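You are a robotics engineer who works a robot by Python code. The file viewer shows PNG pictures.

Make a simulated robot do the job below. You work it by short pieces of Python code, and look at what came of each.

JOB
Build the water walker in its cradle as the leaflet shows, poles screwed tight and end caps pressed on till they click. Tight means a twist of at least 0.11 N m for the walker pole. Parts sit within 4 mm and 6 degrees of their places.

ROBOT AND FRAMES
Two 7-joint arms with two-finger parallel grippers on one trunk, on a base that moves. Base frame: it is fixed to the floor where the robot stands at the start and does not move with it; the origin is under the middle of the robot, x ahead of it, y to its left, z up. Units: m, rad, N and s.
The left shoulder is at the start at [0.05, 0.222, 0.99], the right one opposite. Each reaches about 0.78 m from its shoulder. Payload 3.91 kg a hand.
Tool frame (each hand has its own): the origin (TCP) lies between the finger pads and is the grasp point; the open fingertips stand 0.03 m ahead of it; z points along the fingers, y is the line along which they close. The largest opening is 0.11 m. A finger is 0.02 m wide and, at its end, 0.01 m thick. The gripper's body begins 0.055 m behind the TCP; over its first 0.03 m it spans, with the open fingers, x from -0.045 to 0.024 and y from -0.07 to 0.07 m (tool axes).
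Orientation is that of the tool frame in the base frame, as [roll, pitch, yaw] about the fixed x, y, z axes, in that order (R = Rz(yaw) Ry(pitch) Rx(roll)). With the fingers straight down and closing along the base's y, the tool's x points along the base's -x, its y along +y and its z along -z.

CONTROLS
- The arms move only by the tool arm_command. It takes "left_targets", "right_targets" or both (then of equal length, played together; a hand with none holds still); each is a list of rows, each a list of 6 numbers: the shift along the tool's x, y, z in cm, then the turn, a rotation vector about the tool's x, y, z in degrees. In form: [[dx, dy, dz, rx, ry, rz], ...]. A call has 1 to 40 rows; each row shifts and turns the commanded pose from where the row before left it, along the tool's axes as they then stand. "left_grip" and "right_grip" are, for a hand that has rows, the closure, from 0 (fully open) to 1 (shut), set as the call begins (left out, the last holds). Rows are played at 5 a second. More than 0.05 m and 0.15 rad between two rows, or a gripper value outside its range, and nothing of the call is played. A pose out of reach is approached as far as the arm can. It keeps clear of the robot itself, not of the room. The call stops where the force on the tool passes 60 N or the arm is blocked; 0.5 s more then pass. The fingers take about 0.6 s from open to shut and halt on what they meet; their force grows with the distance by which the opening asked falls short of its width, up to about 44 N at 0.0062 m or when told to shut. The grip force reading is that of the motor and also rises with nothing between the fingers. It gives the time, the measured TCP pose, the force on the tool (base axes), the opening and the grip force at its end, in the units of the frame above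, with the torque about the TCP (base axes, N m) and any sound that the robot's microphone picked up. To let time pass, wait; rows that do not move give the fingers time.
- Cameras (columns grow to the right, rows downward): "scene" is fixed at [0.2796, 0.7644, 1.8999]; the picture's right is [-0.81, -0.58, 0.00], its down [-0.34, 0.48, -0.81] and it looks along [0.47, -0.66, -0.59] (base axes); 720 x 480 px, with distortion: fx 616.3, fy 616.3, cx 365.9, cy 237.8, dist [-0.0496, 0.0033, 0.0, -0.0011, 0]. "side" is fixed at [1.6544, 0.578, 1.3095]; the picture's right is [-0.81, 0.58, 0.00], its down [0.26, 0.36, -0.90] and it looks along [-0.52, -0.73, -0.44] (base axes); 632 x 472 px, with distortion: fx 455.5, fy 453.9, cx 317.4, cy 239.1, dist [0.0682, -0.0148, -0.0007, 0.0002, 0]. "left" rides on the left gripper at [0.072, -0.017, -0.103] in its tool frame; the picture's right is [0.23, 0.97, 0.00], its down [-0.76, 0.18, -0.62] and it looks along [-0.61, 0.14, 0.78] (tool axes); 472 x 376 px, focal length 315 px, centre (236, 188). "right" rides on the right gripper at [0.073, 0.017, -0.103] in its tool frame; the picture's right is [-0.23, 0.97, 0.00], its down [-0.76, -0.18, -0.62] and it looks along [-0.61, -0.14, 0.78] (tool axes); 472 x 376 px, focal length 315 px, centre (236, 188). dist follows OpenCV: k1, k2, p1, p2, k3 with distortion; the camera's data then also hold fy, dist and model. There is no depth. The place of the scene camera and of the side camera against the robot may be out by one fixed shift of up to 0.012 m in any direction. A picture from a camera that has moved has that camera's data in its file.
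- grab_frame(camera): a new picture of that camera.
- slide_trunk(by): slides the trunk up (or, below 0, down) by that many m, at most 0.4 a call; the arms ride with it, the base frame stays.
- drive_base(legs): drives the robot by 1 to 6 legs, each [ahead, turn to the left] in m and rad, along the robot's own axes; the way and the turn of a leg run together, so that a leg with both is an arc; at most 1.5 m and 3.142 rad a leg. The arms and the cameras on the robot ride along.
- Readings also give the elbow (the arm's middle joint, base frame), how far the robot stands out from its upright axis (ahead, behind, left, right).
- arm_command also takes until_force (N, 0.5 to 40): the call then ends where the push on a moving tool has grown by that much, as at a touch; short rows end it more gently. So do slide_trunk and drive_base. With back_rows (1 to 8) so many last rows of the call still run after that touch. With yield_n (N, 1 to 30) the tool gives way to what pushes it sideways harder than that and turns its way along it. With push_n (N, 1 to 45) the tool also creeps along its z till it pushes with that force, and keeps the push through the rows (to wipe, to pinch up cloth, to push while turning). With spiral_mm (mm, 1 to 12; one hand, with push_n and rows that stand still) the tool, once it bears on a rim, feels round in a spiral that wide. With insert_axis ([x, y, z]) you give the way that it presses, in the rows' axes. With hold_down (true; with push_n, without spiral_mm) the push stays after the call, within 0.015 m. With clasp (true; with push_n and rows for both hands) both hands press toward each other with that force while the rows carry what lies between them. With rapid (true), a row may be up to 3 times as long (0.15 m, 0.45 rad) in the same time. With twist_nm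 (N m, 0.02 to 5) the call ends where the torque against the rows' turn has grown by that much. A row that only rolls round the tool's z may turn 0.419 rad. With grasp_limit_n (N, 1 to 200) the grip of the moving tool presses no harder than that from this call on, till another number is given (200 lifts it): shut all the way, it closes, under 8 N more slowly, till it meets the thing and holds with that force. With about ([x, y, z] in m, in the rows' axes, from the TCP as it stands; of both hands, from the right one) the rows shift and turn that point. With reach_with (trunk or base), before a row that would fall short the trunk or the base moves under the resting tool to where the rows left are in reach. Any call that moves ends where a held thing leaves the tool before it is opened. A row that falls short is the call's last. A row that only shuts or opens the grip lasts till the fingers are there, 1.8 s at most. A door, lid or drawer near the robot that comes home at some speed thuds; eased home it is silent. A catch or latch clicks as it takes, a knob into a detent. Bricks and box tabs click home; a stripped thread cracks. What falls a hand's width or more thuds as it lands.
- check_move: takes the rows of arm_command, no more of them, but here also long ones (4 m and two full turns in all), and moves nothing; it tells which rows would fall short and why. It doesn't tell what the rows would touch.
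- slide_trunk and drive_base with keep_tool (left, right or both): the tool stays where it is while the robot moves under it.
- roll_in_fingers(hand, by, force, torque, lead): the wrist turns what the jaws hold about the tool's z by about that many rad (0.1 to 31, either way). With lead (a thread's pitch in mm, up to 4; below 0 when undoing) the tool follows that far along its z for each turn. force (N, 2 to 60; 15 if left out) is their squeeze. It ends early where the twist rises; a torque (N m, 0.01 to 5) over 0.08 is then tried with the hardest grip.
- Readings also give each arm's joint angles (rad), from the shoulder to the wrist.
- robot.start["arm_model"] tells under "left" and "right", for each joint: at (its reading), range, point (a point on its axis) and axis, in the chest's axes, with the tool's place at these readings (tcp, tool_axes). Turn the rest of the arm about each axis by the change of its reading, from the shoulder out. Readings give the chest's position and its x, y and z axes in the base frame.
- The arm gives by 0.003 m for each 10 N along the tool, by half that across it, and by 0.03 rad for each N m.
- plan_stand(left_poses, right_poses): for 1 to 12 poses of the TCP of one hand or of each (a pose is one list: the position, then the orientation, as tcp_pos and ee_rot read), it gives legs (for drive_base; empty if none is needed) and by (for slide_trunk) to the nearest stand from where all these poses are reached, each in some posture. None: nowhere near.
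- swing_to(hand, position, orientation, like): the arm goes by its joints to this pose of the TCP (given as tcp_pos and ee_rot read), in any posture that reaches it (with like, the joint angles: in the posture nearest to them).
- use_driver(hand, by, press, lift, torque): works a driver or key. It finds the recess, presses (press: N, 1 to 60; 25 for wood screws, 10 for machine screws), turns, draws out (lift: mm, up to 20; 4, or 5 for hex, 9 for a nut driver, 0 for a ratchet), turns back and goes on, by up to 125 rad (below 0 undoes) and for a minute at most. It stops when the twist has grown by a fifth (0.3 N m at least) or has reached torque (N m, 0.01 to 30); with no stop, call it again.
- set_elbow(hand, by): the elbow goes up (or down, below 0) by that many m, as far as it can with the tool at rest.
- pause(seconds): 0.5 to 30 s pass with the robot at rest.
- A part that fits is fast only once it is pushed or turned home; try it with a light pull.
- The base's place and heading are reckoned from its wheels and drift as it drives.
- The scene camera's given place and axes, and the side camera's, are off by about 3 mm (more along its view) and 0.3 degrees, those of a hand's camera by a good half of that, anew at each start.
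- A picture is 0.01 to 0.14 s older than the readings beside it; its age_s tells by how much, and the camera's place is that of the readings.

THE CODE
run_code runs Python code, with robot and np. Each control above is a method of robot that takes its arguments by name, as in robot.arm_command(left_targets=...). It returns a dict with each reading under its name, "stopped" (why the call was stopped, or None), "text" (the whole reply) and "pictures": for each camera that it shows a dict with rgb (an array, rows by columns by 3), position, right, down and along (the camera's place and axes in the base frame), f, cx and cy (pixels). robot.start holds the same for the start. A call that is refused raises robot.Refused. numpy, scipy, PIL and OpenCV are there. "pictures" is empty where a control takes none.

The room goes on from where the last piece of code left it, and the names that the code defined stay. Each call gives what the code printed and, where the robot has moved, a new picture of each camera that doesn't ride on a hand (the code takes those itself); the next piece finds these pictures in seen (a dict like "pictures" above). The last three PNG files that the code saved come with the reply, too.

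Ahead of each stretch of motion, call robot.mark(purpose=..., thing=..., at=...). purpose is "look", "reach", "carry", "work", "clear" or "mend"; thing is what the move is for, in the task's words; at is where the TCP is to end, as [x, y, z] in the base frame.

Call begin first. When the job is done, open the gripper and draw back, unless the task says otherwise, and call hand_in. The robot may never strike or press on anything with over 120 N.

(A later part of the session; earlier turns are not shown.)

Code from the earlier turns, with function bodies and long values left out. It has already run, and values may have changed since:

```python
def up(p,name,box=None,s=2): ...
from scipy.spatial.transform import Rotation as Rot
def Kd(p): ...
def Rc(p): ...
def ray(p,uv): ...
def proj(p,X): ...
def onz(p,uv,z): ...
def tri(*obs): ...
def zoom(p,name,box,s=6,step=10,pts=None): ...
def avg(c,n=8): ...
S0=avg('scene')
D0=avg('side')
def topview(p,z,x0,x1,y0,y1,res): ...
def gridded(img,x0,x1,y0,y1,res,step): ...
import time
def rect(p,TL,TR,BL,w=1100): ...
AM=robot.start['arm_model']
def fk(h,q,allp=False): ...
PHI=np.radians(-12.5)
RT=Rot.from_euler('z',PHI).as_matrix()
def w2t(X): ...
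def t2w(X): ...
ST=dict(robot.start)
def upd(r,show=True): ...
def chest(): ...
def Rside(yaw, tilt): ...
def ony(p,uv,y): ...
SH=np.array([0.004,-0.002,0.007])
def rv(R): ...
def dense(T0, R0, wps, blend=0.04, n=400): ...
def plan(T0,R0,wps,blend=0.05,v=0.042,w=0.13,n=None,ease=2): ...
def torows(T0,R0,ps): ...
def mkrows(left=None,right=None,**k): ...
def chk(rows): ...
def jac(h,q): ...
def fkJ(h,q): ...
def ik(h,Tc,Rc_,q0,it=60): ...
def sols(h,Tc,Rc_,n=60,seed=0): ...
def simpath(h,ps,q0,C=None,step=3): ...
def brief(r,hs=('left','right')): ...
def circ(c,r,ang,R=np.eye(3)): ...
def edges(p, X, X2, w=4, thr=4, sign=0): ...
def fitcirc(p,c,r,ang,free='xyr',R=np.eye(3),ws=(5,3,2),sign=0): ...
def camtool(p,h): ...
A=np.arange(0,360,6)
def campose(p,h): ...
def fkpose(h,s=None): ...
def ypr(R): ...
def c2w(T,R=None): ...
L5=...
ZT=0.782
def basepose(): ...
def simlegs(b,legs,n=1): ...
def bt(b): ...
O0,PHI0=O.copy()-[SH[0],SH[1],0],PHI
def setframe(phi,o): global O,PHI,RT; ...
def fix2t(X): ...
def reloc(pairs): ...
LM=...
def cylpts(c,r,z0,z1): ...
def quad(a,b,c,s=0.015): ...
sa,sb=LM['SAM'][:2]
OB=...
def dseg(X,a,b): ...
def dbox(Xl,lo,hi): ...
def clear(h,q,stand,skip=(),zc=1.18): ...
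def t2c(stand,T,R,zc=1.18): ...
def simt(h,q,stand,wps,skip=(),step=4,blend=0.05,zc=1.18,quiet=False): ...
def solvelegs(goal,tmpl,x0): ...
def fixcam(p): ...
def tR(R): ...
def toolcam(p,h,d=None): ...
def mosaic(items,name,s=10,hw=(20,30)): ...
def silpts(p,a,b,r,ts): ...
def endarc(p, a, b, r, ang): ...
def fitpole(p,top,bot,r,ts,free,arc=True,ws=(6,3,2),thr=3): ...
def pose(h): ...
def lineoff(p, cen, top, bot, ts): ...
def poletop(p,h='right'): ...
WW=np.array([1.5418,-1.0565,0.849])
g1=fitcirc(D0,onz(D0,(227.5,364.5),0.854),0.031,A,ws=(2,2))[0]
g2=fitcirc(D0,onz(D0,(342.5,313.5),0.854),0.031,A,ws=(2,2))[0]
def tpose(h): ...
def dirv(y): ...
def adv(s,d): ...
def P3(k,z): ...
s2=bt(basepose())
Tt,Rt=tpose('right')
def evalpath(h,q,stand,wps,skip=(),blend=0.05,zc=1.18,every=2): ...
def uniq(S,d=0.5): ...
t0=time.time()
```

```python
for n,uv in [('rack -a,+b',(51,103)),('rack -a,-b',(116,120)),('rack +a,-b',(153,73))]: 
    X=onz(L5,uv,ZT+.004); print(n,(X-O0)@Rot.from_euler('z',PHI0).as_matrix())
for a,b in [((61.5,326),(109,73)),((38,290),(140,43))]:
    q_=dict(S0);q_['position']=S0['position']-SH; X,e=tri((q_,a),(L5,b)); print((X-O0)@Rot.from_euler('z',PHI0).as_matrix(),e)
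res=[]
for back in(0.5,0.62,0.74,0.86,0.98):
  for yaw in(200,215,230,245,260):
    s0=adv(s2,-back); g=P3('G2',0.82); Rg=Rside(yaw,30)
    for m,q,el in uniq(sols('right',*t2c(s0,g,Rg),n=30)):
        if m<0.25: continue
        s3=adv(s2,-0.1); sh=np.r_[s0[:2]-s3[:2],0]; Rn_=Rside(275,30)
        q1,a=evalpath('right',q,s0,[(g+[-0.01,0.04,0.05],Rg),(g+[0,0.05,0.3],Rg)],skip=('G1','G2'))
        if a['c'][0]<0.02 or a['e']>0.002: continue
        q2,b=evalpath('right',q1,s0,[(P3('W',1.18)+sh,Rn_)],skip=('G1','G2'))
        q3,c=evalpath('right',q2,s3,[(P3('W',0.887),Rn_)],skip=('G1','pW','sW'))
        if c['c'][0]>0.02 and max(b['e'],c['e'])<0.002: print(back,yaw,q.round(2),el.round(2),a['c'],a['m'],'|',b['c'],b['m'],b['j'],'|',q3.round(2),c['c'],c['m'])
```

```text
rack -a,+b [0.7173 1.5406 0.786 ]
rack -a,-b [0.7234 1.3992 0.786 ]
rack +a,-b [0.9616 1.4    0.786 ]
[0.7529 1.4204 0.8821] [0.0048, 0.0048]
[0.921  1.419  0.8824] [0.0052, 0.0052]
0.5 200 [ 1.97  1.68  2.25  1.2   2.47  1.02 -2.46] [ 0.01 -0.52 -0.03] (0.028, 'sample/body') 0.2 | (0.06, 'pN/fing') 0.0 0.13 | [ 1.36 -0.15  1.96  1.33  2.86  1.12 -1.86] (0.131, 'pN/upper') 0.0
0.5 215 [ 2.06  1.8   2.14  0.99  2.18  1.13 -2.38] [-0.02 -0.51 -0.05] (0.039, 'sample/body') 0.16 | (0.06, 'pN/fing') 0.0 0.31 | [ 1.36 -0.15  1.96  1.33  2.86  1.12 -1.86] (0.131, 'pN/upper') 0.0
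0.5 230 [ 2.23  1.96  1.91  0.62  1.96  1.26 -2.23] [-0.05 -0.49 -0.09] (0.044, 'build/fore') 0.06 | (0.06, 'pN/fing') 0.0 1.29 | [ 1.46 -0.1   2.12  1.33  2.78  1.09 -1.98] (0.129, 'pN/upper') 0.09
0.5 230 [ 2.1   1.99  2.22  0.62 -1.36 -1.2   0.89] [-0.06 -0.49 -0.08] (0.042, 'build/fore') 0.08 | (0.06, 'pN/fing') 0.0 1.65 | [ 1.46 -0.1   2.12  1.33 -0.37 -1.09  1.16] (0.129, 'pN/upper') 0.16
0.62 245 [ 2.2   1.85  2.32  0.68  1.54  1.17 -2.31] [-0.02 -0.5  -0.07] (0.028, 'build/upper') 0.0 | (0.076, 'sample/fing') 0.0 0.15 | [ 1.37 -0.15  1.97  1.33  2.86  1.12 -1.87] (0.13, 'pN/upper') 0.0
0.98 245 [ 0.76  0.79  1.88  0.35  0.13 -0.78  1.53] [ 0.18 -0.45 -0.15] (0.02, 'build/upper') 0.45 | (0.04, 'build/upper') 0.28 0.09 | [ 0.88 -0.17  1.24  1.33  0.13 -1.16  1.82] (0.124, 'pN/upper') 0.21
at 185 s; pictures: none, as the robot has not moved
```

```python
OB['rack']=quad([0.745,1.415,.885],[0.935,1.415,.885],[0.745,1.52,.885])
def swingsim(h,q0,q1,stand,skip=(),n=20,zc=1.18):
    worst=(9,''); Ts=[]
    for t in np.linspace(0,1,n):
        q=np.array(q0)*(1-t)+np.array(q1)*t; worst=min(worst,clear(h,q,stand,skip,zc)); Ts.append(fk(h,q)[0])
    Ts=np.array(Ts); print('swing',worst,'dev %.2f'%dseg(Ts,Ts[0],Ts[-1]).max(),'sink %.2f'%(min(Ts[0,2],Ts[-1,2])-Ts[:,2].min()),'max',Ts.max(0).round(2),'min',Ts.min(0).round(2))
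q=np.array(ST['right_joint angles'])
qa=simt('right',q,s2,[(Tt+[0,0,0.085],Rt),(Tt+[0,0.04,0.12],Rt)],skip=('pW',),quiet=True,blend=0.02)
print([clear('right',qa,adv(s2,-d)) for d in np.arange(0,1.1,0.1)])
for back,yaw in[(1.06,270),(1.1,270),(1.1,276)]:
  for like in([0.85,0.14,1.6,1.21,0.2,-1.27,1.5],[1.02,0.15,1.86,1.21,0,-1.31,1.32]):
    print('--',back,yaw)
    s0=adv(s2,-back); g=P3('G1',0.82); Rg=Rside(yaw,30)
    qg,e,_=ik('right',*t2c(s0,g,Rg),like)
    qh=simt('right',qg,s0,[(g+[-0.025,0.07,0.06],Rg),(g+[-0.035,0.06,0.26],Rg)],skip=('G1',),quiet=True)
    swingsim('right',qa,qh,s0)
    s3=adv(s2,-0.08); sh=np.r_[s0[:2]-s3[:2],0]; Rn_=Rside(272,30)
    q=simt('right',qg,s0,[(g+[-0.04,0.03,0.04],Rg),(g+[-0.04,0.02,0.33],Rg),(P3('W',1.18)+sh,Rn_)],skip=('G1',),quiet=True)
    q=simt('right',q,s3,[(P3('W',0.887),Rn_)],skip=('G1','pW','sW'),quiet=True)
```

```text
6 end [-0.5   2.42  0.34  1.25 -0.79  1.54  2.3 ] elbow [ 0.18 -0.41  0.19] maxerr 0.000 margin 0.11 jump 0.09 (0.112, 'wall/body', 0)
[(0.064, 'pW/fing'), (0.101, 'pW/fing'), (0.146, 'pN/fing'), (0.072, 'pN/fing'), (0.068, 'pN/fing'), (0.084, 'pN/fing'), (0.154, 'pN/fing'), (0.184, 'build/upper'), (0.196, 'build/upper'), (0.172, 'sample/fing'), (0.133, 'build/fing')]
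-- 1.06 270
9 end [ 0.86  0.4   1.21  1.75  0.34 -2.01  2.1 ] elbow [ 0.26 -0.36 -0.17] maxerr 0.000 margin 0.00 jump 0.20 (0.025, 'build/fing', 0)
swing (0.064, 'rack/upper') dev 0.43 sink 0.00 max [ 0.53 -0.41  0.34] min [ 0.25 -0.8  -0.1 ]
16 end [ 1.27 -0.11  0.87  1.62 -0.24 -1.69  2.27] elbow [ 0.34 -0.21 -0.08] maxerr 0.000 margin 0.02 jump 0.09 (0.029, 'build/body', 0)
9 end [ 0.78 -0.2   1.15  1.44  0.18 -1.16  1.92] elbow [ 0.26 -0.18 -0.2 ] maxerr 0.000 margin 0.19 jump 0.09 (0.126, 'pN/upper', 0)
-- 1.06 270
9 end [ 1.38  0.28  1.48  1.75 -0.34 -2.01  1.52] elbow [ 0.33 -0.32 -0.05] maxerr 0.000 margin 0.00 jump 0.13 (0.025, 'build/fing', 0)
swing (0.075, 'build/upper') dev 0.54 sink 0.01 max [ 0.51 -0.42  0.42] min [ 0.08 -0.83 -0.11]
16 end [ 1.47 -0.23  1.13  1.62 -0.48 -1.6   2.04] elbow [ 0.34 -0.17 -0.02] maxerr 0.000 margin 0.07 jump 0.10 (0.029, 'build/body', 0)
9 end [ 0.99 -0.26  1.45  1.44  0.03 -1.18  1.68] elbow [ 0.3  -0.17 -0.16] maxerr 0.000 margin 0.11 jump 0.08 (0.132, 'pN/upper', 8)
-- 1.1 270
9 end [ 1.13  0.29  1.28  1.66 -0.   -1.93  1.86] elbow [ 0.3  -0.33 -0.12] maxerr 0.000 margin 0.07 jump 0.13 (0.025, 'build/fing', 0)
swing (0.08, 'build/fing') dev 0.48 sink 0.00 max [ 0.52 -0.42  0.37] min [ 0.2  -0.83 -0.1 ]
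16 end [ 1.3  -0.13  0.91  1.62 -0.28 -1.68  2.23] elbow [ 0.34 -0.2  -0.07] maxerr 0.000 margin 0.14 jump 0.09 (0.028, 'build/body', 0)
9 end [ 0.82 -0.21  1.2   1.44  0.15 -1.17  1.88] elbow [ 0.27 -0.18 -0.2 ] maxerr 0.000 margin 0.17 jump 0.08 (0.127, 'pN/upper', 8)
-- 1.1 270
9 end [ 1.36  0.25  1.44  1.66 -0.29 -1.9   1.61] elbow [ 0.33 -0.31 -0.06] maxerr 0.000 margin 0.11 jump 0.13 (0.025, 'build/fing', 0)
swing (0.08, 'build/fing') dev 0.54 sink 0.01 max [ 0.51 -0.42  0.4 ] min [ 0.11 -0.84 -0.11]
16 end [ 1.51 -0.25  1.18  1.62 -0.52 -1.58  2.01] elbow [ 0.34 -0.17 -0.01] maxerr 0.000 margin 0.15 jump 0.10 (0.028, 'build/body', 0)
9 end [ 1.03 -0.26  1.5   1.44  0.   -1.18  1.64] elbow [ 0.3  -0.16 -0.15] maxerr 0.000 margin 0.10 jump 0.08 (0.133, 'pN/upper', 8)
-- 1.1 276
9 end [ 1.12  0.35  1.28  1.58  0.05 -2.    1.83] elbow [ 0.3  -0.34 -0.11] maxerr 0.000 margin 0.01 jump 0.13 (0.026, 'build/fing', 0)
swing (0.079, 'build/fing') dev 0.49 sink 0.00 max [ 0.52 -0.42  0.38] min [ 0.2  -0.84 -0.1 ]
16 end [ 1.29 -0.12  0.89  1.62 -0.26 -1.68  2.25] elbow [ 0.34 -0.2  -0.07] maxerr 0.000 margin 0.08 jump 0.10 (0.031, 'build/fing', 0)
9 end [ 0.8  -0.21  1.17  1.44  0.17 -1.16  1.9 ] elbow [ 0.27 -0.18 -0.2 ] maxerr 0.000 margin 0.18 jump 0.09 (0.126, 'pN/upper', 8)
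-- 1.1 276
9 end [ 1.34  0.31  1.43  1.58 -0.26 -1.97  1.59] elbow [ 0.32 -0.33 -0.06] maxerr 0.000 margin 0.03 jump 0.13 (0.026, 'build/fing', 0)
swing (0.079, 'build/fing') dev 0.54 sink 0.01 max [ 0.52 -0.42  0.41] min [ 0.11 -0.85 -0.11]
16 end [ 1.48 -0.24  1.15  1.62 -0.49 -1.59  2.03] elbow [ 0.34 -0.17 -0.02] maxerr 0.000 margin 0.12 jump 0.11 (0.031, 'build/fing', 0)
9 end [ 1.01 -0.26  1.47  1.44  0.02 -1.18  1.66] elbow [ 0.3  -0.17 -0.15] maxerr 0.000 margin 0.10 jump 0.08 (0.132, 'pN/upper', 8)
at 185 s; pictures: none, as the robot has not moved
```

```python
def arc(s,d,t):
    b=simlegs([s[0],s[1],np.radians(s[2])],[[d,t]])[-1]; return np.array([b[0],b[1],np.degrees(b[2])])
for back,yaw in[(1.0,268),(1.1,268),(1.15,268)]:
    print('--',back,yaw)
    s0=adv(s2,-back); g=P3('G1',0.82); Rg=Rside(yaw,30)
    q=np.array(ST['right_joint angles'])
    qa=simt('right',q,s2,[(Tt+[0,0,0.085],Rt),(Tt+[-0.03,0.06,0.13],Rside(165,90))],skip=('pW',),quiet=True,blend=0.02)
    qg=simt('right',qa,s0,[(g+[-0.035,0.04,0.29],Rside(250,50)),(g+[-0.035,0.07,0.19],Rg),(g+[-0.025,0.07,0.06],Rg),(g,Rg)],skip=('G1',),quiet=True)
    for d,t in[(1.0,0.15),(1.05,0.3),(1.1,0.45)]:
        d=d+back-1.1
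        s3=arc(s0,d,t); print('   s3',s3.round(2))
        for y3 in(235,255):
            Tc,Rcc=t2c(s3,P3('W',1.18),Rside(y3,30)); Rs=Rot.from_euler('z',s0[2],degrees=True).as_matrix()
            q=simt('right',qg,s0,[(g+[-0.04,0.03,0.04],Rg),(g+[-0.04,0.02,0.30],Rg),(Rs@Tc+[s0[0],s0[1],1.18],Rs@Rcc)],skip=('G1',),quiet=True)
            q=simt('right',q,s3,[(P3('W',0.887),Rside(y3,30))],skip=('G1','pW','sW'),quiet=True)
```

```text
-- 1.0 268
8 end [-0.44  2.32  0.37  1.25 -0.88  1.61  1.87] elbow [ 0.16 -0.44  0.18] maxerr 0.000 margin 0.11 jump 0.10 (0.112, 'wall/body', 0)
24 end [ 2.78  2.54 -2.57  1.49 -1.75  0.62 -0.84] elbow [-0.02 -0.4  -0.23] maxerr 0.000 margin 0.00 jump 0.57 (-0.005, 'rack/fore', 23)
   s3 [  1.46   0.68 -79.45]
16 end [ 2.39  1.27 -2.28  1.57 -2.29  1.15  1.19] elbow [ 0.13 -0.5   0.07] maxerr 0.000 margin 0.03 jump 0.27 (0.001, 'rack/fore', 0)
9 end [ 1.65  1.08 -2.43  1.38 -2.86  0.81  2.15] elbow [ 0.2  -0.48 -0.  ] maxerr 0.000 margin 0.00 jump 0.16 (0.059, 'pN/upper', 6)
14 end [ 2.47  1.42 -2.27  1.56 -2.08  0.89  0.72] elbow [ 0.1  -0.51  0.04] maxerr 0.000 margin 0.03 jump 0.24 (0.002, 'rack/fore', 0)
9 end [ 0.28  1.16 -0.5   1.38 -2.86  0.5   1.11] elbow [ 0.1  -0.49 -0.12] maxerr 0.000 margin 0.00 jump 1.07 (-0.062, 'pN/upper', 7)
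   s3 [  1.54   0.64 -70.85]
17 end [ 2.47  1.77 -1.97  1.63 -2.43  1.27  0.73] elbow [ 0.03 -0.52 -0.04] maxerr 0.000 margin 0.03 jump 0.17 (0.002, 'rack/fore', 0)
9 end [ 1.94  1.59 -2.57  1.44 -2.86  0.64  1.83] elbow [ 0.06 -0.52 -0.01] maxerr 0.023 margin 0.00 jump 0.33 (-0.005, 'pN/upper', 4)
14 end [ 2.5   1.85 -1.89  1.55 -2.09  1.12  0.23] elbow [ 0.02 -0.51 -0.06] maxerr 0.000 margin 0.03 jump 0.15 (0.002, 'rack/fore', 0)
9 end [ 2.77  2.26 -2.56  1.37 -2.35  0.49  0.16] elbow [-0.   -0.46 -0.18] maxerr 0.000 margin 0.00 jump 0.18 (-0.008, 'pN/upper', 2)
   s3 [  1.62   0.61 -62.26]
18 end [ 2.42  2.02 -1.56  1.46 -2.42  1.26  0.27] elbow [-0.02 -0.5  -0.08] maxerr 0.000 margin 0.03 jump 0.13 (0.002, 'rack/fore', 0)
9 end [ 2.61  2.39 -2.19  1.28 -2.65  0.56  0.42] elbow [-0.04 -0.44 -0.18] maxerr 0.000 margin 0.18 jump 0.10 (0.114, 'pN/upper', 2)
16 end [ 2.43  2.01 -1.45  1.3  -2.06  1.25 -0.22] elbow [-0.02 -0.5  -0.08] maxerr 0.000 margin 0.03 jump 0.13 (0.002, 'rack/fore', 0)
9 end [ 2.71  2.4  -2.01  1.1  -1.89  0.66 -0.65] elbow [-0.03 -0.44 -0.19] maxerr 0.000 margin 0.17 jump 0.10 (0.116, 'pN/upper', 1)
-- 1.1 268
8 end [-0.44  2.32  0.37  1.25 -0.88  1.61  1.87] elbow [ 0.16 -0.44  0.18] maxerr 0.000 margin 0.11 jump 0.10 (0.112, 'wall/body', 0)
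24 end [ 1.47  1.19 -2.56  1.21  1.76  0.49 -2.94] elbow [ 0.17 -0.49 -0.03] maxerr 0.000 margin 0.00 jump 1.94 (0.02, 'build/fing', 23)
   s3 [  1.47   0.68 -79.45]
16 end [ 1.31  1.29 -0.93  1.55 -2.51  1.33  0.94] elbow [ 0.15 -0.5  -0.01] maxerr 0.000 margin 0.00 jump 0.99 (0.026, 'build/body', 0)
9 end [ 1.67  1.08 -2.46  1.37 -2.86  0.78  2.17] elbow [ 0.2  -0.48 -0.  ] maxerr 0.000 margin 0.00 jump 0.71 (-0.018, 'pN/upper', 5)
13 end [ 1.28  1.43 -0.92  1.54 -2.17  1.02  0.59] elbow [ 0.11 -0.51 -0.01] maxerr 0.000 margin 0.00 jump 0.97 (0.026, 'build/body', 0)
9 end [ 0.33  1.19 -0.59  1.35 -2.86  0.47  1.16] elbow [ 0.11 -0.49 -0.11] maxerr 0.000 margin 0.00 jump 0.40 (-0.06, 'pN/upper', 8)
   s3 [  1.55   0.64 -70.85]
17 end [ 1.11  1.82 -0.92  1.57 -2.22  1.02  0.9 ] elbow [ 0.   -0.51  0.04] maxerr 0.000 margin 0.00 jump 0.98 (0.026, 'build/body', 0)
9 end [ 1.93  1.59 -2.57  1.39 -2.86  0.59  1.83] elbow [ 0.06 -0.52 -0.01] maxerr 0.021 margin 0.00 jump 1.18 (0.029, 'pN/upper', 6)
14 end [ 1.13  1.91 -0.99  1.48 -1.74  0.72  0.34] elbow [-0.02 -0.51  0.05] maxerr 0.000 margin 0.00 jump 0.95 (0.026, 'build/body', 0)
9 end [ 2.07  1.79 -2.57  1.34 -2.86  0.17  1.4 ] elbow [ 0.01 -0.51 -0.04] maxerr 0.015 margin 0.00 jump 0.45 (0.019, 'pN/upper', 7)
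   s3 [  1.64   0.62 -62.26]
18 end [ 1.    2.17 -1.16  1.35 -1.78  0.61  0.62] elbow [-0.07 -0.48  0.09] maxerr 0.000 margin 0.00 jump 1.00 (0.026, 'build/body', 0)
9 end [ 2.08  2.03 -2.43  1.15 -2.86  0.29  1.39] elbow [-0.05 -0.49 -0.07] maxerr 0.000 margin 0.00 jump 0.25 (0.117, 'wall/fing', 0)
18 end [ 1.24  2.12 -1.21  1.16 -1.2   0.68 -0.27] elbow [-0.08 -0.49  0.05] maxerr 0.000 margin 0.00 jump 0.98 (0.026, 'build/body', 0)
9 end [ 2.28  2.13 -2.34  0.94 -0.97  0.32 -0.92] elbow [-0.05 -0.48 -0.1 ] maxerr 0.000 margin 0.22 jump 0.23 (0.114, 'pN/upper', 5)
-- 1.15 268
8 end [-0.44  2.32  0.37  1.25 -0.88  1.61  1.87] elbow [ 0.16 -0.44  0.18] maxerr 0.000 margin 0.11 jump 0.10 (0.112, 'wall/body', 0)
24 end [ 0.24  0.71  0.12  1.   -1.81  0.53 -0.81] elbow [ 0.12 -0.42 -0.21] maxerr 0.000 margin 0.25 jump 0.34 (0.0, 'rack/fore', 23)
   s3 [  1.47   0.68 -79.45]
16 end [ 0.93  1.09 -0.3   1.54 -2.72  1.45  0.71] elbow [ 0.18 -0.48 -0.07] maxerr 0.000 margin 0.14 jump 0.22 (0.006, 'rack/fore', 0)
9 end [ 1.67  1.08 -2.48  1.36 -2.86  0.77  2.17] elbow [ 0.2  -0.48 -0.  ] maxerr 0.000 margin 0.00 jump 0.84 (-0.043, 'pN/upper', 5)
13 end [ 0.77  1.23 -0.17  1.53 -2.33  1.2   0.41] elbow [ 0.14 -0.5  -0.06] maxerr 0.000 margin 0.54 jump 0.25 (0.006, 'rack/fore', 0)
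9 end [ 0.16  0.97 -0.13  1.34 -2.73  0.55  0.67] elbow [ 0.1  -0.47 -0.17] maxerr 0.000 margin 0.13 jump 0.17 (-0.062, 'pN/upper', 4)
   s3 [  1.56   0.64 -70.85]
17 end [-0.04  1.26  0.76  1.55 -2.55  1.34  0.5 ] elbow [ 0.06 -0.51 -0.08] maxerr 0.000 margin 0.31 jump 0.18 (0.006, 'rack/fore', 0)
9 end [-0.25  0.89  0.46  1.35 -2.86  0.7   0.78] elbow [ 0.02 -0.49 -0.13] maxerr 0.015 margin 0.00 jump 0.30 (0.04, 'pN/upper', 7)
15 end [-0.06  1.21  0.93  1.45 -2.23  1.26  0.03] elbow [ 0.06 -0.51 -0.09] maxerr 0.000 margin 0.63 jump 0.19 (0.005, 'rack/fore', 0)
9 end [-0.13  0.72  0.76  1.26 -2.29  0.66 -0.28] elbow [ 0.04 -0.43 -0.21] maxerr 0.000 margin 0.52 jump 0.10 (0.052, 'pN/upper', 0)
   s3 [  1.65   0.62 -62.26]
19 end [-0.21  1.17  1.41  1.29 -2.6   1.31 -0.01] elbow [ 0.03 -0.5  -0.1 ] maxerr 0.000 margin 0.26 jump 0.24 (0.006, 'rack/fore', 0)
9 end [-0.16  0.7   1.18  1.09 -2.58  0.65 -0.17] elbow [ 0.02 -0.43 -0.21] maxerr 0.000 margin 0.23 jump 0.11 (0.117, 'wall/fing', 0)
19 end [-0.2   1.23  1.55  1.09 -2.31  1.37 -0.47] elbow [ 0.03 -0.51 -0.08] maxerr 0.000 margin 0.55 jump 0.24 (0.006, 'rack/fore', 0)
9 end [-0.07  0.79  1.4   0.85 -2.15  0.88 -0.97] elbow [ 0.04 -0.45 -0.19] maxerr 0.000 margin 0.56 jump 0.11 (0.134, 'wall/fing', 0)
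at 185 s; pictures: none, as the robot has not moved
```

```python
def ikswivel(h,Tc,Rc_,like,q3):
    # solution near 'like' with joint 3 at a chosen value
    q,e,pts=ik(h,Tc,Rc_,like)
    for i in range(60):
        J=fkJ(h,q)[2]; nv=np.linalg.svd(J)[2][-1]; d=q3-q[2]
        if abs(d)<0.01 or abs(nv[2])<0.03: break
        q,e,pts=ik(h,Tc,Rc_,q+nv*np.clip(d/nv[2],-0.1,0.1))
    return q
def viastand(s_from,s_to,T,R):
    Tc,Rcc=t2c(s_to,T,R); Rs=Rot.from_euler('z',s_from[2],degrees=True).as_matrix(); return Rs@Tc+[s_from[0],s_from[1],1.18],Rs@Rcc
NAT=[1.3,0.8,-2.0,1.3,0.1,-0.8,-1.3]
sW=np.array([1.55,0.60,-112])
for sG in([1.36,1.40,-130],[1.35,1.33,-145]):
  for q3 in(-1.8,-2.15):
    print('--',sG,q3)
    g=P3('G1',0.82); Rg=Rside(268,30)
    qg=ikswivel('right',*t2c(sG,g,Rg),NAT,q3); print(qg.round(2))
    qh=simt('right',qg,sG,[(g+[-0.025,0.07,0.06],Rg),(g+[-0.035,0.06,0.33],Rg)],skip=('G1',),quiet=True)
    for y in(142,200,260):
        qa,_=evalpath('right',np.array(ST['right_joint angles']),s2,[(Tt+[0,0,0.085],Rt),(Tt+[0,0.08,0.13],Rside(y,90))],skip=('pW',),blend=0.02); swingsim('right',qa,qh,sG)
    q=simt('right',qg,sG,[(g+[-0.04,0.03,0.04],Rg),(g+[-0.04,0.02,0.30],Rg),viastand(sG,sW,P3('W',1.18),Rside(250,30))],skip=('G1',),quiet=True)
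    q=simt('right',q,sW,[(P3('W',0.887),Rside(250,30))],skip=('G1','pW','sW'),quiet=True)
    q=simt('right',q,sW,[(P3('W',0.94)-dirv(250)*0.09,Rside(250,30)),(P3('W',1.18)-dirv(250)*0.09,Rside(245,30))],skip=('G1','pW','sW'),quiet=True)
    g=P3('G2',0.82); Rg=Rside(215,30)
    q=simt('right',q,sG,[(g-dirv(235)*0.07+[0,0,0.3],Rg),(g-dirv(225)*0.06+[0,0,0.08],Rg),(g,Rg)],skip=('G1','G2'),quiet=True)
```

```text
-- [1.36, 1.4, -130] -1.8
[ 1.08  1.02 -1.8   1.46  0.7   0.17 -2.57]
11 end [ 2.61  1.36 -2.53  1.8  -0.91  0.62 -0.56] elbow [ 0.1  -0.51  0.05] maxerr 0.000 margin 0.00 jump 0.59 (0.023, 'build/body', 0)
swing (0.121, 'rack/fing') dev 0.16 sink 0.08 max [ 0.51 -0.33  0.02] min [ 0.35 -0.55 -0.11]
swing (0.127, 'build/fing') dev 0.14 sink 0.06 max [ 0.51 -0.33  0.02] min [ 0.36 -0.54 -0.09]
swing (0.125, 'build/fing') dev 0.13 sink 0.06 max [ 0.51 -0.33  0.02] min [ 0.37 -0.53 -0.09]
15 end [ 2.21  0.52 -2.56  1.1  -1.24  0.34  0.52] elbow [ 0.27 -0.36  0.14] maxerr 0.000 margin 0.00 jump 0.42 (0.026, 'build/body', 0)
9 end [ 1.37  0.56 -2.    0.87 -2.81  0.21  1.59] elbow [ 0.3  -0.37 -0.06] maxerr 0.000 margin 0.00 jump 0.34 (0.037, 'pN/upper', 7)
10 end [ 2.09  0.95 -1.98  1.63 -2.09  0.83  0.99] elbow [ 0.22 -0.45  0.09] maxerr 0.000 margin 0.00 jump 0.24 (0.011, 'pN/upper', 1)
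12 end [ 1.15  0.48 -1.81  0.52 -2.86  0.25  1.64] elbow [ 0.3  -0.34 -0.12] maxerr 0.011 margin 0.00 jump 0.43 (0.035, 'sample/body', 10)
-- [1.36, 1.4, -130] -2.15
[ 1.31  0.97 -2.15  1.46  1.21  0.28 -2.93]
11 end [ 2.61  1.36 -2.53  1.8  -0.91  0.62 -0.56] elbow [ 0.1  -0.51  0.05] maxerr 0.000 margin 0.00 jump 0.60 (0.023, 'build/body', 0)
swing (0.121, 'rack/fing') dev 0.16 sink 0.08 max [ 0.51 -0.33  0.02] min [ 0.35 -0.55 -0.11]
swing (0.127, 'build/fing') dev 0.14 sink 0.06 max [ 0.51 -0.33  0.02] min [ 0.36 -0.54 -0.09]
swing (0.125, 'build/fing') dev 0.13 sink 0.06 max [ 0.51 -0.33  0.02] min [ 0.37 -0.53 -0.09]
15 end [ 2.21  0.52 -2.56  1.1  -1.24  0.34  0.52] elbow [ 0.27 -0.36  0.14] maxerr 0.000 margin 0.00 jump 0.50 (0.026, 'build/body', 0)
9 end [ 1.37  0.56 -2.    0.87 -2.81  0.21  1.59] elbow [ 0.3  -0.37 -0.06] maxerr 0.000 margin 0.00 jump 0.34 (0.037, 'pN/upper', 7)
10 end [ 2.09  0.95 -1.98  1.63 -2.09  0.83  0.99] elbow [ 0.22 -0.45  0.09] maxerr 0.000 margin 0.00 jump 0.24 (0.011, 'pN/upper', 1)
12 end [ 1.15  0.48 -1.81  0.52 -2.86  0.25  1.64] elbow [ 0.3  -0.34 -0.12] maxerr 0.011 margin 0.00 jump 0.43 (0.035, 'sample/body', 10)
-- [1.35, 1.33, -145] -1.8
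[ 1.11  0.84 -1.8   1.4   0.04  0.23 -1.99]
11 end [ 2.47  1.03 -2.56  1.72 -0.29  0.55 -1.07] elbow [ 0.16 -0.47  0.12] maxerr 0.000 margin 0.01 jump 0.20 (0.023, 'build/body', 0)
swing (0.117, 'rack/fing') dev 0.13 sink 0.07 max [ 0.53 -0.24  0.02] min [ 0.37 -0.52 -0.1 ]
swing (0.122, 'build/fing') dev 0.11 sink 0.07 max [ 0.53 -0.23  0.01] min [ 0.38 -0.5  -0.1 ]
swing (0.116, 'build/fing') dev 0.10 sink 0.06 max [ 0.53 -0.23  0.01] min [ 0.38 -0.49 -0.09]
17 end [ 2.21  0.52 -2.57  1.1  -1.23  0.34  0.52] elbow [ 0.27 -0.36  0.14] maxerr 0.000 margin 0.00 jump 0.36 (0.026, 'build/body', 0)
9 end [ 1.37  0.56 -2.    0.87 -2.81  0.21  1.59] elbow [ 0.3  -0.37 -0.06] maxerr 0.000 margin 0.00 jump 0.34 (0.037, 'pN/upper', 7)
10 end [ 2.09  0.95 -1.98  1.63 -2.09  0.83  0.99] elbow [ 0.22 -0.45  0.09] maxerr 0.000 margin 0.00 jump 0.24 (0.011, 'pN/upper', 1)
12 end [ 1.    0.24 -1.1   0.44 -2.82  0.21  0.79] elbow [ 0.3  -0.28 -0.15] maxerr 0.004 margin 0.00 jump 0.74 (0.038, 'sample/body', 9)
-- [1.35, 1.33, -145] -2.15
[ 1.33  0.78 -2.15  1.4   0.8   0.3  -2.58]
11 end [ 2.48  1.03 -2.56  1.72 -0.28  0.55 -1.08] elbow [ 0.16 -0.47  0.12] maxerr 0.000 margin 0.00 jump 0.30 (0.023, 'build/body', 0)
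swing (0.117, 'rack/fing') dev 0.13 sink 0.07 max [ 0.53 -0.23  0.02] min [ 0.37 -0.52 -0.1 ]
swing (0.122, 'build/fing') dev 0.11 sink 0.07 max [ 0.53 -0.23  0.01] min [ 0.38 -0.5  -0.1 ]
swing (0.115, 'build/fing') dev 0.10 sink 0.06 max [ 0.53 -0.23  0.01] min [ 0.38 -0.49 -0.09]
17 end [ 2.21  0.52 -2.57  1.1  -1.23  0.34  0.52] elbow [ 0.27 -0.36  0.14] maxerr 0.000 margin 0.00 jump 0.36 (0.026, 'build/body', 0)
9 end [ 1.37  0.56 -2.    0.87 -2.81  0.21  1.59] elbow [ 0.3  -0.37 -0.06] maxerr 0.000 margin 0.00 jump 0.34 (0.037, 'pN/upper', 7)
10 end [ 2.09  0.95 -1.98  1.63 -2.09  0.83  0.99] elbow [ 0.22 -0.45  0.09] maxerr 0.000 margin 0.00 jump 0.24 (0.011, 'pN/upper', 1)
12 end [ 1.    0.24 -1.1   0.44 -2.82  0.21  0.79] elbow [ 0.3  -0.28 -0.15] maxerr 0.004 margin 0.00 jump 0.74 (0.038, 'sample/body', 9)
at 185 s; pictures: none, as the robot has not moved
```

```python
def summ(*rs): return ' | '.join('%s e%.3f m%.2f j%.2f'%(r['c'],r['e'],r['m'],r['j']) for r in rs)
for sG in([1.35,1.25,-150],[1.34,1.18,-150],[1.33,1.22,-165]):
  for q3 in(-1.6,-1.9):
   for sW,yw in [([1.56,0.56,-118],235)]:
    g=P3('G1',0.82); Rg=Rside(263,30)
    qg=ikswivel('right',*t2c(sG,g,Rg),NAT,q3); print('--',sG,q3,qg.round(2))
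    qh,a=evalpath('right',qg,sG,[(g+[-0.025,0.07,0.06],Rg),(g+[-0.035,0.06,0.33],Rside(245,30))],skip=('G1',))
    q1,b=evalpath('right',qg,sG,[(g+[-0.04,0.03,0.04],Rg),(g+[-0.04,0.02,0.30],Rside(250,30)),viastand(sG,sW,P3('W',1.18),Rside(yw,30))],skip=('G1',))
    q2,c=evalpath('right',q1,sW,[(P3('W',0.887),Rside(yw,30))],skip=('G1','pW','sW'))
    q3_,d=evalpath('right',q2,sW,[(P3('W',0.97)-dirv(yw)*0.07,Rside(yw,30)),(P3('W',1.18)-dirv(yw)*0.07,Rside(yw,30))],skip=('G1','pW','sW'))
    g=P3('G2',0.82); Rg=Rside(205,30)
    q4,e=evalpath('right',q3_,sG,[(g-dirv(235)*0.07+[0,0,0.3],Rg),(g-dirv(220)*0.06+[0,0,0.08],Rg),(g,Rg)],skip=('G1','G2'))
    print(summ(a,b,c,d,e)); print(qh.round(2),q1.round(2),q2.round(2),q4.round(2))
```

```text
-- [1.35, 1.25, -150] -1.6 [ 0.95  0.96 -1.59  1.5  -0.34  0.24 -1.73]
(0.015, 'build/body') e0.000 m0.24 j0.32 | (0.015, 'build/body') e0.000 m0.00 j0.57 | (0.086, 'pN/upper') e0.000 m0.04 j0.19 | (0.083, 'pN/upper') e0.000 m0.08 j0.20 | (0.04, 'sample/body') e0.012 m0.00 j0.43
[ 2.41  1.29 -2.31  1.98 -1.35  0.52 -0.  ] [ 2.19  0.43 -2.45  1.17 -1.74  0.55  1.13] [ 1.52  0.38 -2.36  0.94 -2.77  0.46  2.01] [ 1.46  0.6  -2.08  1.25 -2.86  0.62  1.8 ]
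-- [1.35, 1.25, -150] -1.9 [ 1.16  0.94 -1.9   1.5   0.32  0.24 -2.27]
(0.015, 'build/body') e0.000 m0.00 j0.63 | (0.015, 'build/body') e0.000 m0.00 j0.56 | (0.086, 'pN/upper') e0.000 m0.04 j0.19 | (0.083, 'pN/upper') e0.000 m0.08 j0.20 | (0.04, 'sample/body') e0.012 m0.00 j0.43
[ 2.61  1.22 -2.56  1.98 -1.23  0.42 -0.06] [ 2.19  0.43 -2.45  1.17 -1.74  0.55  1.13] [ 1.52  0.38 -2.36  0.94 -2.77  0.46  2.01] [ 1.46  0.6  -2.08  1.25 -2.86  0.62  1.8 ]
-- [1.34, 1.18, -150] -1.6 [ 0.89  1.14 -1.6   1.59 -0.11  0.32 -2.01]
(0.015, 'build/body') e0.000 m0.48 j0.31 | (0.015, 'build/body') e0.000 m0.48 j0.34 | (0.061, 'pN/upper') e0.000 m0.07 j0.12 | (0.046, 'pN/upper') e0.000 m0.06 j0.20 | (0.038, 'sample/body') e0.024 m0.00 j1.25
[ 1.68  1.58 -1.45  2.03 -1.28  0.74 -0.21] [ 2.01  0.56 -2.05  1.17 -1.98  0.76  1.03] [ 1.41  0.45 -2.06  0.94 -2.79  0.51  1.75] [ 0.53  0.73 -0.63  1.45 -2.86  0.68  0.74]
-- [1.34, 1.18, -150] -1.9 [ 1.11  1.13 -1.89  1.59  0.27  0.33 -2.31]
(0.015, 'build/body') e0.000 m0.26 j0.38 | (0.015, 'build/body') e0.000 m0.00 j0.44 | (0.084, 'pN/upper') e0.000 m0.08 j0.18 | (0.08, 'pN/upper') e0.000 m0.08 j0.20 | (0.038, 'sample/body') e0.024 m0.00 j1.25
[ 2.27  1.58 -2.04  2.03 -1.29  0.74 -0.21] [ 2.18  0.44 -2.42  1.17 -1.76  0.57  1.12] [ 1.51  0.38 -2.33  0.94 -2.78  0.47  1.99] [ 0.53  0.73 -0.63  1.45 -2.86  0.68  0.74]
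-- [1.33, 1.22, -165] -1.6 [ 1.    0.69 -1.6   1.37 -0.66  0.37 -1.49]
(0.015, 'build/body') e0.000 m0.43 j0.20 | (0.015, 'build/body') e0.000 m0.00 j0.55 | (0.089, 'pN/upper') e0.000 m0.00 j0.20 | (0.086, 'pN/upper') e0.000 m0.04 j0.20 | (0.006, 'build/fore') e0.005 m0.00 j0.31
[ 2.19  0.97 -2.14  1.86 -1.04  0.4  -0.25] [ 2.22  0.38 -2.55  1.17 -1.67  0.5   1.14] [ 1.53  0.37 -2.39  0.94 -2.77  0.46  2.04] [ 1.17 -0.09 -2.3   0.24 -2.64  0.12  1.74]
-- [1.33, 1.22, -165] -1.9 [ 1.19  0.66 -1.9   1.37 -0.07  0.31 -1.92]
(0.015, 'build/body') e0.000 m0.00 j0.18 | (0.015, 'build/body') e0.000 m0.00 j0.92 | (0.089, 'pN/upper') e0.000 m0.00 j0.20 | (0.086, 'pN/upper') e0.000 m0.04 j0.20 | (0.006, 'build/fore') e0.005 m0.00 j0.31
[ 2.47  0.78 -2.57  1.86 -0.17  0.24 -0.96] [ 2.22  0.38 -2.55  1.17 -1.67  0.5   1.14] [ 1.53  0.37 -2.39  0.94 -2.77  0.46  2.04] [ 1.17 -0.09 -2.3   0.24 -2.64  0.12  1.74]
at 185 s; pictures: none, as the robot has not moved
```

```python
qcur=np.array(ST['right_joint angles'])
for sG in([1.365,1.50,-88],[1.36,1.44,-112]):
  for q3 in(-1.8,-2.2):
    g=P3('G2',0.82); Rg=Rside(203,30)
    qg=ikswivel('right',*t2c(sG,g,Rg),[0.95,1.15,-1.82,0.73,0.44,-0.62,-1.06],q3); print('--',sG,q3,qg.round(2))
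    qh,a=evalpath('right',qg,sG,[(g-dirv(225)*0.06+[0,0,0.08],Rg),(g-dirv(235)*0.08+[0,0,0.28],Rg)],skip=('G2',)); print(qh.round(2),summ(a))
    for y in(142,200):
        qa,_=evalpath('right',qcur,s2,[(Tt+[0,0,0.085],Rt),(Tt+[0,0.08,0.13],Rside(y,90))],skip=('pW',),blend=0.02); swingsim('right',qa,qh,sG)
    for sW,yw in [([1.40,0.68,-88],240),([1.50,0.62,-95],235),([1.54,0.58,-112],232)]:
        q1,b=evalpath('right',qg,sG,[(g+[0,0.03,0.05],Rg),(g+[0.03,0.06,0.30],Rg),viastand(sG,sW,P3('W',1.18),Rside(yw,30))],skip=('G2',))
        q2,c=evalpath('right',q1,sW,[(P3('W',0.887),Rside(yw,30))],skip=('G2','pW','sW'))
        print(sW,summ(b,c),q1.round(2),q2.round(2))
for sF in([1.38,0.72,-180],[1.40,0.70,-165],[1.40,0.62,-180]):
  for yaw in(118,126):
    g=P3('G1',0.82); Rg=Rside(yaw,30)
    q4,a=evalpath('right',q1,sF,[(g-dirv(yaw-15)*0.06+[0,0,0.3],Rg),(g-dirv(yaw-5)*0.06+[0,0,0.07],Rg),(g,Rg)],skip=('G1','G2'))
    q5,b=evalpath('right',q4,sF,[(g+[-0.01,-0.025,0.05],Rg),(g+[-0.01,-0.025,0.3],Rg),(P3('N',1.16),Rside(215,30))],skip=('G1','G2'))
    q6,c=evalpath('right',q5,sF,[(P3('N',0.887),Rside(215,30))],skip=('G1','G2','pN','sN'))
    print(sF,yaw,summ(a,b,c),q4.round(2),q5.round(2),q6.round(2))
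```

```text
-- [1.365, 1.5, -88] -1.8 [ 0.91  1.3  -1.8   0.98  0.21 -0.62 -0.9 ]
[ 1.16  2.   -1.28  1.82  0.68 -1.05 -1.74] (0.023, 'sample/body') e0.000 m0.56 j0.20
swing (0.103, 'sample/fing') dev 0.18 sink 0.00 max [ 0.48 -0.42  0.12] min [ 0.29 -0.73 -0.08]
swing (0.103, 'sample/fing') dev 0.18 sink 0.00 max [ 0.48 -0.42  0.13] min [ 0.29 -0.73 -0.08]
[1.4, 0.68, -88] (0.025, 'G1/wrist') e0.000 m0.58 j0.16 | (-0.061, 'pN/upper') e0.000 m0.63 j0.08 [ 1.41  0.95 -1.02  1.52  0.56 -1.4  -2.18] [ 0.9   0.88 -1.19  1.34  0.1  -0.95 -1.64]
[1.5, 0.62, -95] (0.025, 'G1/wrist') e0.000 m0.62 j0.15 | (-0.035, 'pN/upper') e0.000 m0.71 j0.09 [ 1.4   1.02 -1.01  1.51  0.62 -1.31 -2.25] [ 0.88  0.93 -1.17  1.32  0.12 -0.84 -1.68]
[1.54, 0.58, -112] (0.025, 'G1/wrist') e0.000 m0.60 j0.15 | (0.005, 'pN/upper') e0.000 m0.70 j0.08 [ 1.48  0.64 -1.08  1.25  0.6  -1.22 -2.33] [ 1.    0.56 -1.19  1.05  0.13 -0.74 -1.88]
-- [1.365, 1.5, -88] -2.2 [ 1.17  1.27 -2.2   0.98  0.25 -0.6  -0.76]
[ 1.59  1.97 -1.53  1.82  0.61 -1.16 -1.9 ] (0.023, 'sample/body') e0.000 m0.37 j0.20
swing (0.103, 'sample/fing') dev 0.20 sink 0.00 max [ 0.46 -0.42  0.15] min [ 0.29 -0.74 -0.08]
swing (0.103, 'sample/fing') dev 0.21 sink 0.00 max [ 0.47 -0.42  0.16] min [ 0.29 -0.74 -0.08]
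[1.4, 0.68, -88] (0.025, 'G1/wrist') e0.000 m0.37 j0.22 | (-0.034, 'pN/upper') e0.000 m0.73 j0.09 [ 1.7   1.01 -1.44  1.52  0.71 -1.3  -2.04] [ 1.17  0.91 -1.62  1.34  0.19 -0.92 -1.43]
[1.5, 0.62, -95] (0.025, 'G1/wrist') e0.000 m0.37 j0.22 | (-0.015, 'pN/upper') e0.000 m0.81 j0.10 [ 1.69  1.07 -1.43  1.51  0.75 -1.21 -2.12] [ 1.15  0.96 -1.6   1.32  0.18 -0.82 -1.46]
[1.54, 0.58, -112] (0.025, 'G1/wrist') e0.000 m0.37 j0.22 | (0.013, 'pN/upper') e0.000 m0.85 j0.09 [ 1.69  0.69 -1.44  1.25  0.78 -1.11 -2.18] [ 1.18  0.59 -1.57  1.05  0.23 -0.71 -1.64]
-- [1.36, 1.44, -112] -1.8 [ 1.11  0.88 -1.8   0.88  0.21 -0.65 -1.18]
[ 1.65  1.44 -1.61  1.77  0.6  -1.2  -1.85] (0.023, 'sample/body') e0.000 m0.75 j0.21
swing (0.103, 'sample/fing') dev 0.14 sink 0.00 max [ 0.51 -0.42  0.08] min [ 0.42 -0.62 -0.08]
swing (0.103, 'sample/fing') dev 0.14 sink 0.00 max [ 0.51 -0.42  0.09] min [ 0.42 -0.61 -0.08]
[1.4, 0.68, -88] (0.025, 'G1/wrist') e0.000 m0.74 j0.17 | (-0.023, 'pN/upper') e0.000 m0.76 j0.09 [ 1.79  1.01 -1.57  1.52  0.75 -1.26 -2.  ] [ 1.25  0.9  -1.75  1.34  0.21 -0.91 -1.36]
[1.5, 0.62, -95] (0.025, 'G1/wrist') e0.000 m0.76 j0.17 | (-0.004, 'pN/upper') e0.000 m0.83 j0.10 [ 1.79  1.07 -1.57  1.51  0.78 -1.18 -2.08] [ 1.23  0.96 -1.74  1.32  0.2  -0.81 -1.39]
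[1.54, 0.58, -112] (0.025, 'G1/wrist') e0.000 m0.76 j0.17 | (0.016, 'pN/upper') e0.000 m0.89 j0.09 [ 1.76  0.7  -1.56  1.25  0.84 -1.07 -2.14] [ 1.24  0.59 -1.68  1.05  0.26 -0.7  -1.57]
-- [1.36, 1.44, -112] -2.2 [ 1.28  0.82 -2.2   0.88  0.31 -0.62 -0.97]
[ 2.09  1.43 -2.09  1.77  0.63 -1.16 -1.79] (0.023, 'sample/body') e0.000 m0.33 j0.21
swing (0.103, 'sample/fing') dev 0.13 sink 0.00 max [ 0.51 -0.42  0.06] min [ 0.42 -0.62 -0.08]
swing (0.103, 'sample/fing') dev 0.13 sink 0.00 max [ 0.52 -0.42  0.07] min [ 0.42 -0.6  -0.08]
[1.4, 0.68, -88] (0.025, 'G1/wrist') e0.000 m0.32 j0.17 | (0.014, 'pN/upper') e0.000 m0.40 j0.11 [ 2.12  0.97 -2.05  1.52  0.89 -1.12 -1.86] [ 1.5   0.83 -2.17  1.34  0.29 -0.87 -1.14]
[1.5, 0.62, -95] (0.025, 'G1/wrist') e0.000 m0.32 j0.17 | (0.035, 'pN/upper') e0.000 m0.41 j0.12 [ 2.13  1.03 -2.06  1.51  0.91 -1.04 -1.95] [ 1.49  0.9  -2.15  1.32  0.25 -0.77 -1.16]
[1.54, 0.58, -112] (0.025, 'G1/wrist') e0.000 m0.32 j0.17 | (0.046, 'pN/upper') e0.000 m0.49 j0.10 [ 2.    0.66 -1.99  1.25  1.03 -0.9  -1.99] [ 1.42  0.54 -2.06  1.05  0.34 -0.65 -1.32]
[1.38, 0.72, -180] 118 (0.021, 'build/fing') e0.000 m0.29 j0.14 | (0.014, 'sample/fore') e0.000 m0.20 j0.13 | (0.074, 'B1/fing') e0.000 m0.00 j0.10 [ 1.38  0.6  -2.27  1.13  0.62 -1.21 -0.84] [ 2.05 -0.2  -1.66  1.71  0.93 -1.16 -1.54] [ 1.5  -0.4  -2.22  1.51  0.3  -1.1  -1.09]
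[1.38, 0.72, -180] 126 (0.011, 'build/body') e0.000 m0.27 j0.15 | (0.015, 'build/body') e0.000 m0.20 j0.12 | (0.074, 'B1/fing') e0.000 m0.00 j0.10 [ 1.39  0.67 -2.29  1.23  0.49 -1.14 -0.84] [ 2.06 -0.2  -1.66  1.71  0.94 -1.15 -1.53] [ 1.5  -0.4  -2.22  1.51  0.3  -1.1  -1.09]
[1.4, 0.7, -165] 118 (0.021, 'build/fing') e0.000 m0.18 j0.15 | (0.014, 'sample/fore') e0.000 m0.18 j0.13 | (0.074, 'B1/fing') e0.000 m0.32 j0.11 [ 1.43  0.96 -2.38  1.28  0.59 -1.16 -0.73] [ 2.09  0.12 -1.76  1.94  0.93 -1.25 -1.43] [ 1.54 -0.08 -2.24  1.75  0.24 -1.25 -1.  ]
[1.4, 0.7, -165] 126 (0.013, 'build/body') e0.000 m0.13 j0.16 | (0.015, 'build/body') e0.000 m0.14 j0.13 | (0.074, 'B1/fing') e0.000 m0.31 j0.11 [ 1.46  1.02 -2.43  1.35  0.45 -1.09 -0.72] [ 2.11  0.12 -1.77  1.94  0.94 -1.24 -1.41] [ 1.55 -0.09 -2.25  1.75  0.25 -1.25 -0.98]
[1.4, 0.62, -180] 118 (0.021, 'build/fing') e0.000 m0.31 j0.19 | (0.014, 'sample/fore') e0.000 m0.27 j0.17 | (0.074, 'B1/fing') e0.000 m0.35 j0.13 [ 1.29  0.64 -2.24  0.79  0.65 -0.91 -1.02] [ 2.1   0.13 -1.73  2.02  0.9  -1.08 -1.51] [ 1.5  -0.05 -2.21  1.82  0.09 -1.13 -1.12]
[1.4, 0.62, -180] 126 (0.011, 'build/body') e0.000 m0.29 j0.20 | (0.015, 'build/body') e0.000 m0.26 j0.16 | (0.074, 'B1/fing') e0.000 m0.34 j0.13 [ 1.32  0.72 -2.26  0.9   0.5  -0.83 -0.97] [ 2.12  0.13 -1.74  2.02  0.91 -1.07 -1.5 ] [ 1.51 -0.06 -2.22  1.82  0.1  -1.13 -1.1 ]
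at 185 s; pictures: none, as the robot has not moved
```

```python
T,R=pose('right'); Te=T+RT@[0,0.08,0.13]
rows=mkrows(right=[(T+[0,0,0.09],R),(Te,tR(Rside(170,90)))],blend=0.025)
rows['right_targets']=[[0]*6]*2+rows['right_targets']
robot.mark(purpose='clear',thing='walker pole',at=Te.tolist())
if chk(rows):
    r=brief(robot.arm_command(**rows,right_grip=0),['right'])
    if not r['stopped']:
        legs=[[-0.88,0],[0,-0.42]]; print([bt(b) for b in simlegs(basepose(),legs)])
        robot.mark(purpose='reach',thing='green float',at=t2w(P3('G2',0.82)).tolist())
        brief(robot.drive_base(legs=legs),[]); print(bt(basepose()))
        R22=avg('right',4);L22=avg('left',4)
        zoom(R22,'a.png',(0,0,472,280),3,20,pts=proj(R22,[t2w(LM[k]) for k in ['G1','G2','BLD']])); zoom(L22,'b.png',(0,0,472,280),3,20,pts=proj(L22,[t2w(LM[k]) for k in ['N','W','B1']]))
```

```text
10 rows: every row is in reach
t: 188.3
right_tcp_pos: [1.5527, -0.9782, 1.194]
right_ee_rot: [-3.136, -0.001, 2.814]
right_contact_force: [0.1, -0.8, -0.8]
right_moment: [-0.03, 0.01, -0.01]
right_grip_width: 0.1102
right_grasp_force: 0.0
right_joint angles: [-0.408, 2.225, 0.508, 1.414, -0.99, 1.66, 1.944]
right_elbow: [1.5547, -0.6917, 1.3437]
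right joints allow a turn about the tool's z of: [1.222, -5.061]
robot x, y, heading: [2.0221, -0.6052, -1.69]
stands out: [0.532, 0.293, 0.521, 0.521]
chest position: [2.0232, -0.6064, 1.1796]
[array([  1.3697,   1.4498, -88.0458]), array([   1.3697,    1.4498, -112.11  ])]
t: 194.5
robot x, y, heading: [2.1228, 0.2669, -2.088]
stands out: [0.532, 0.293, 0.521, 0.521]
chest position: [2.1228, 0.2694, 1.1797]
[   1.3619    1.451  -110.7076]
at 195 s; pictures: scene, side, a.png, b.png
```

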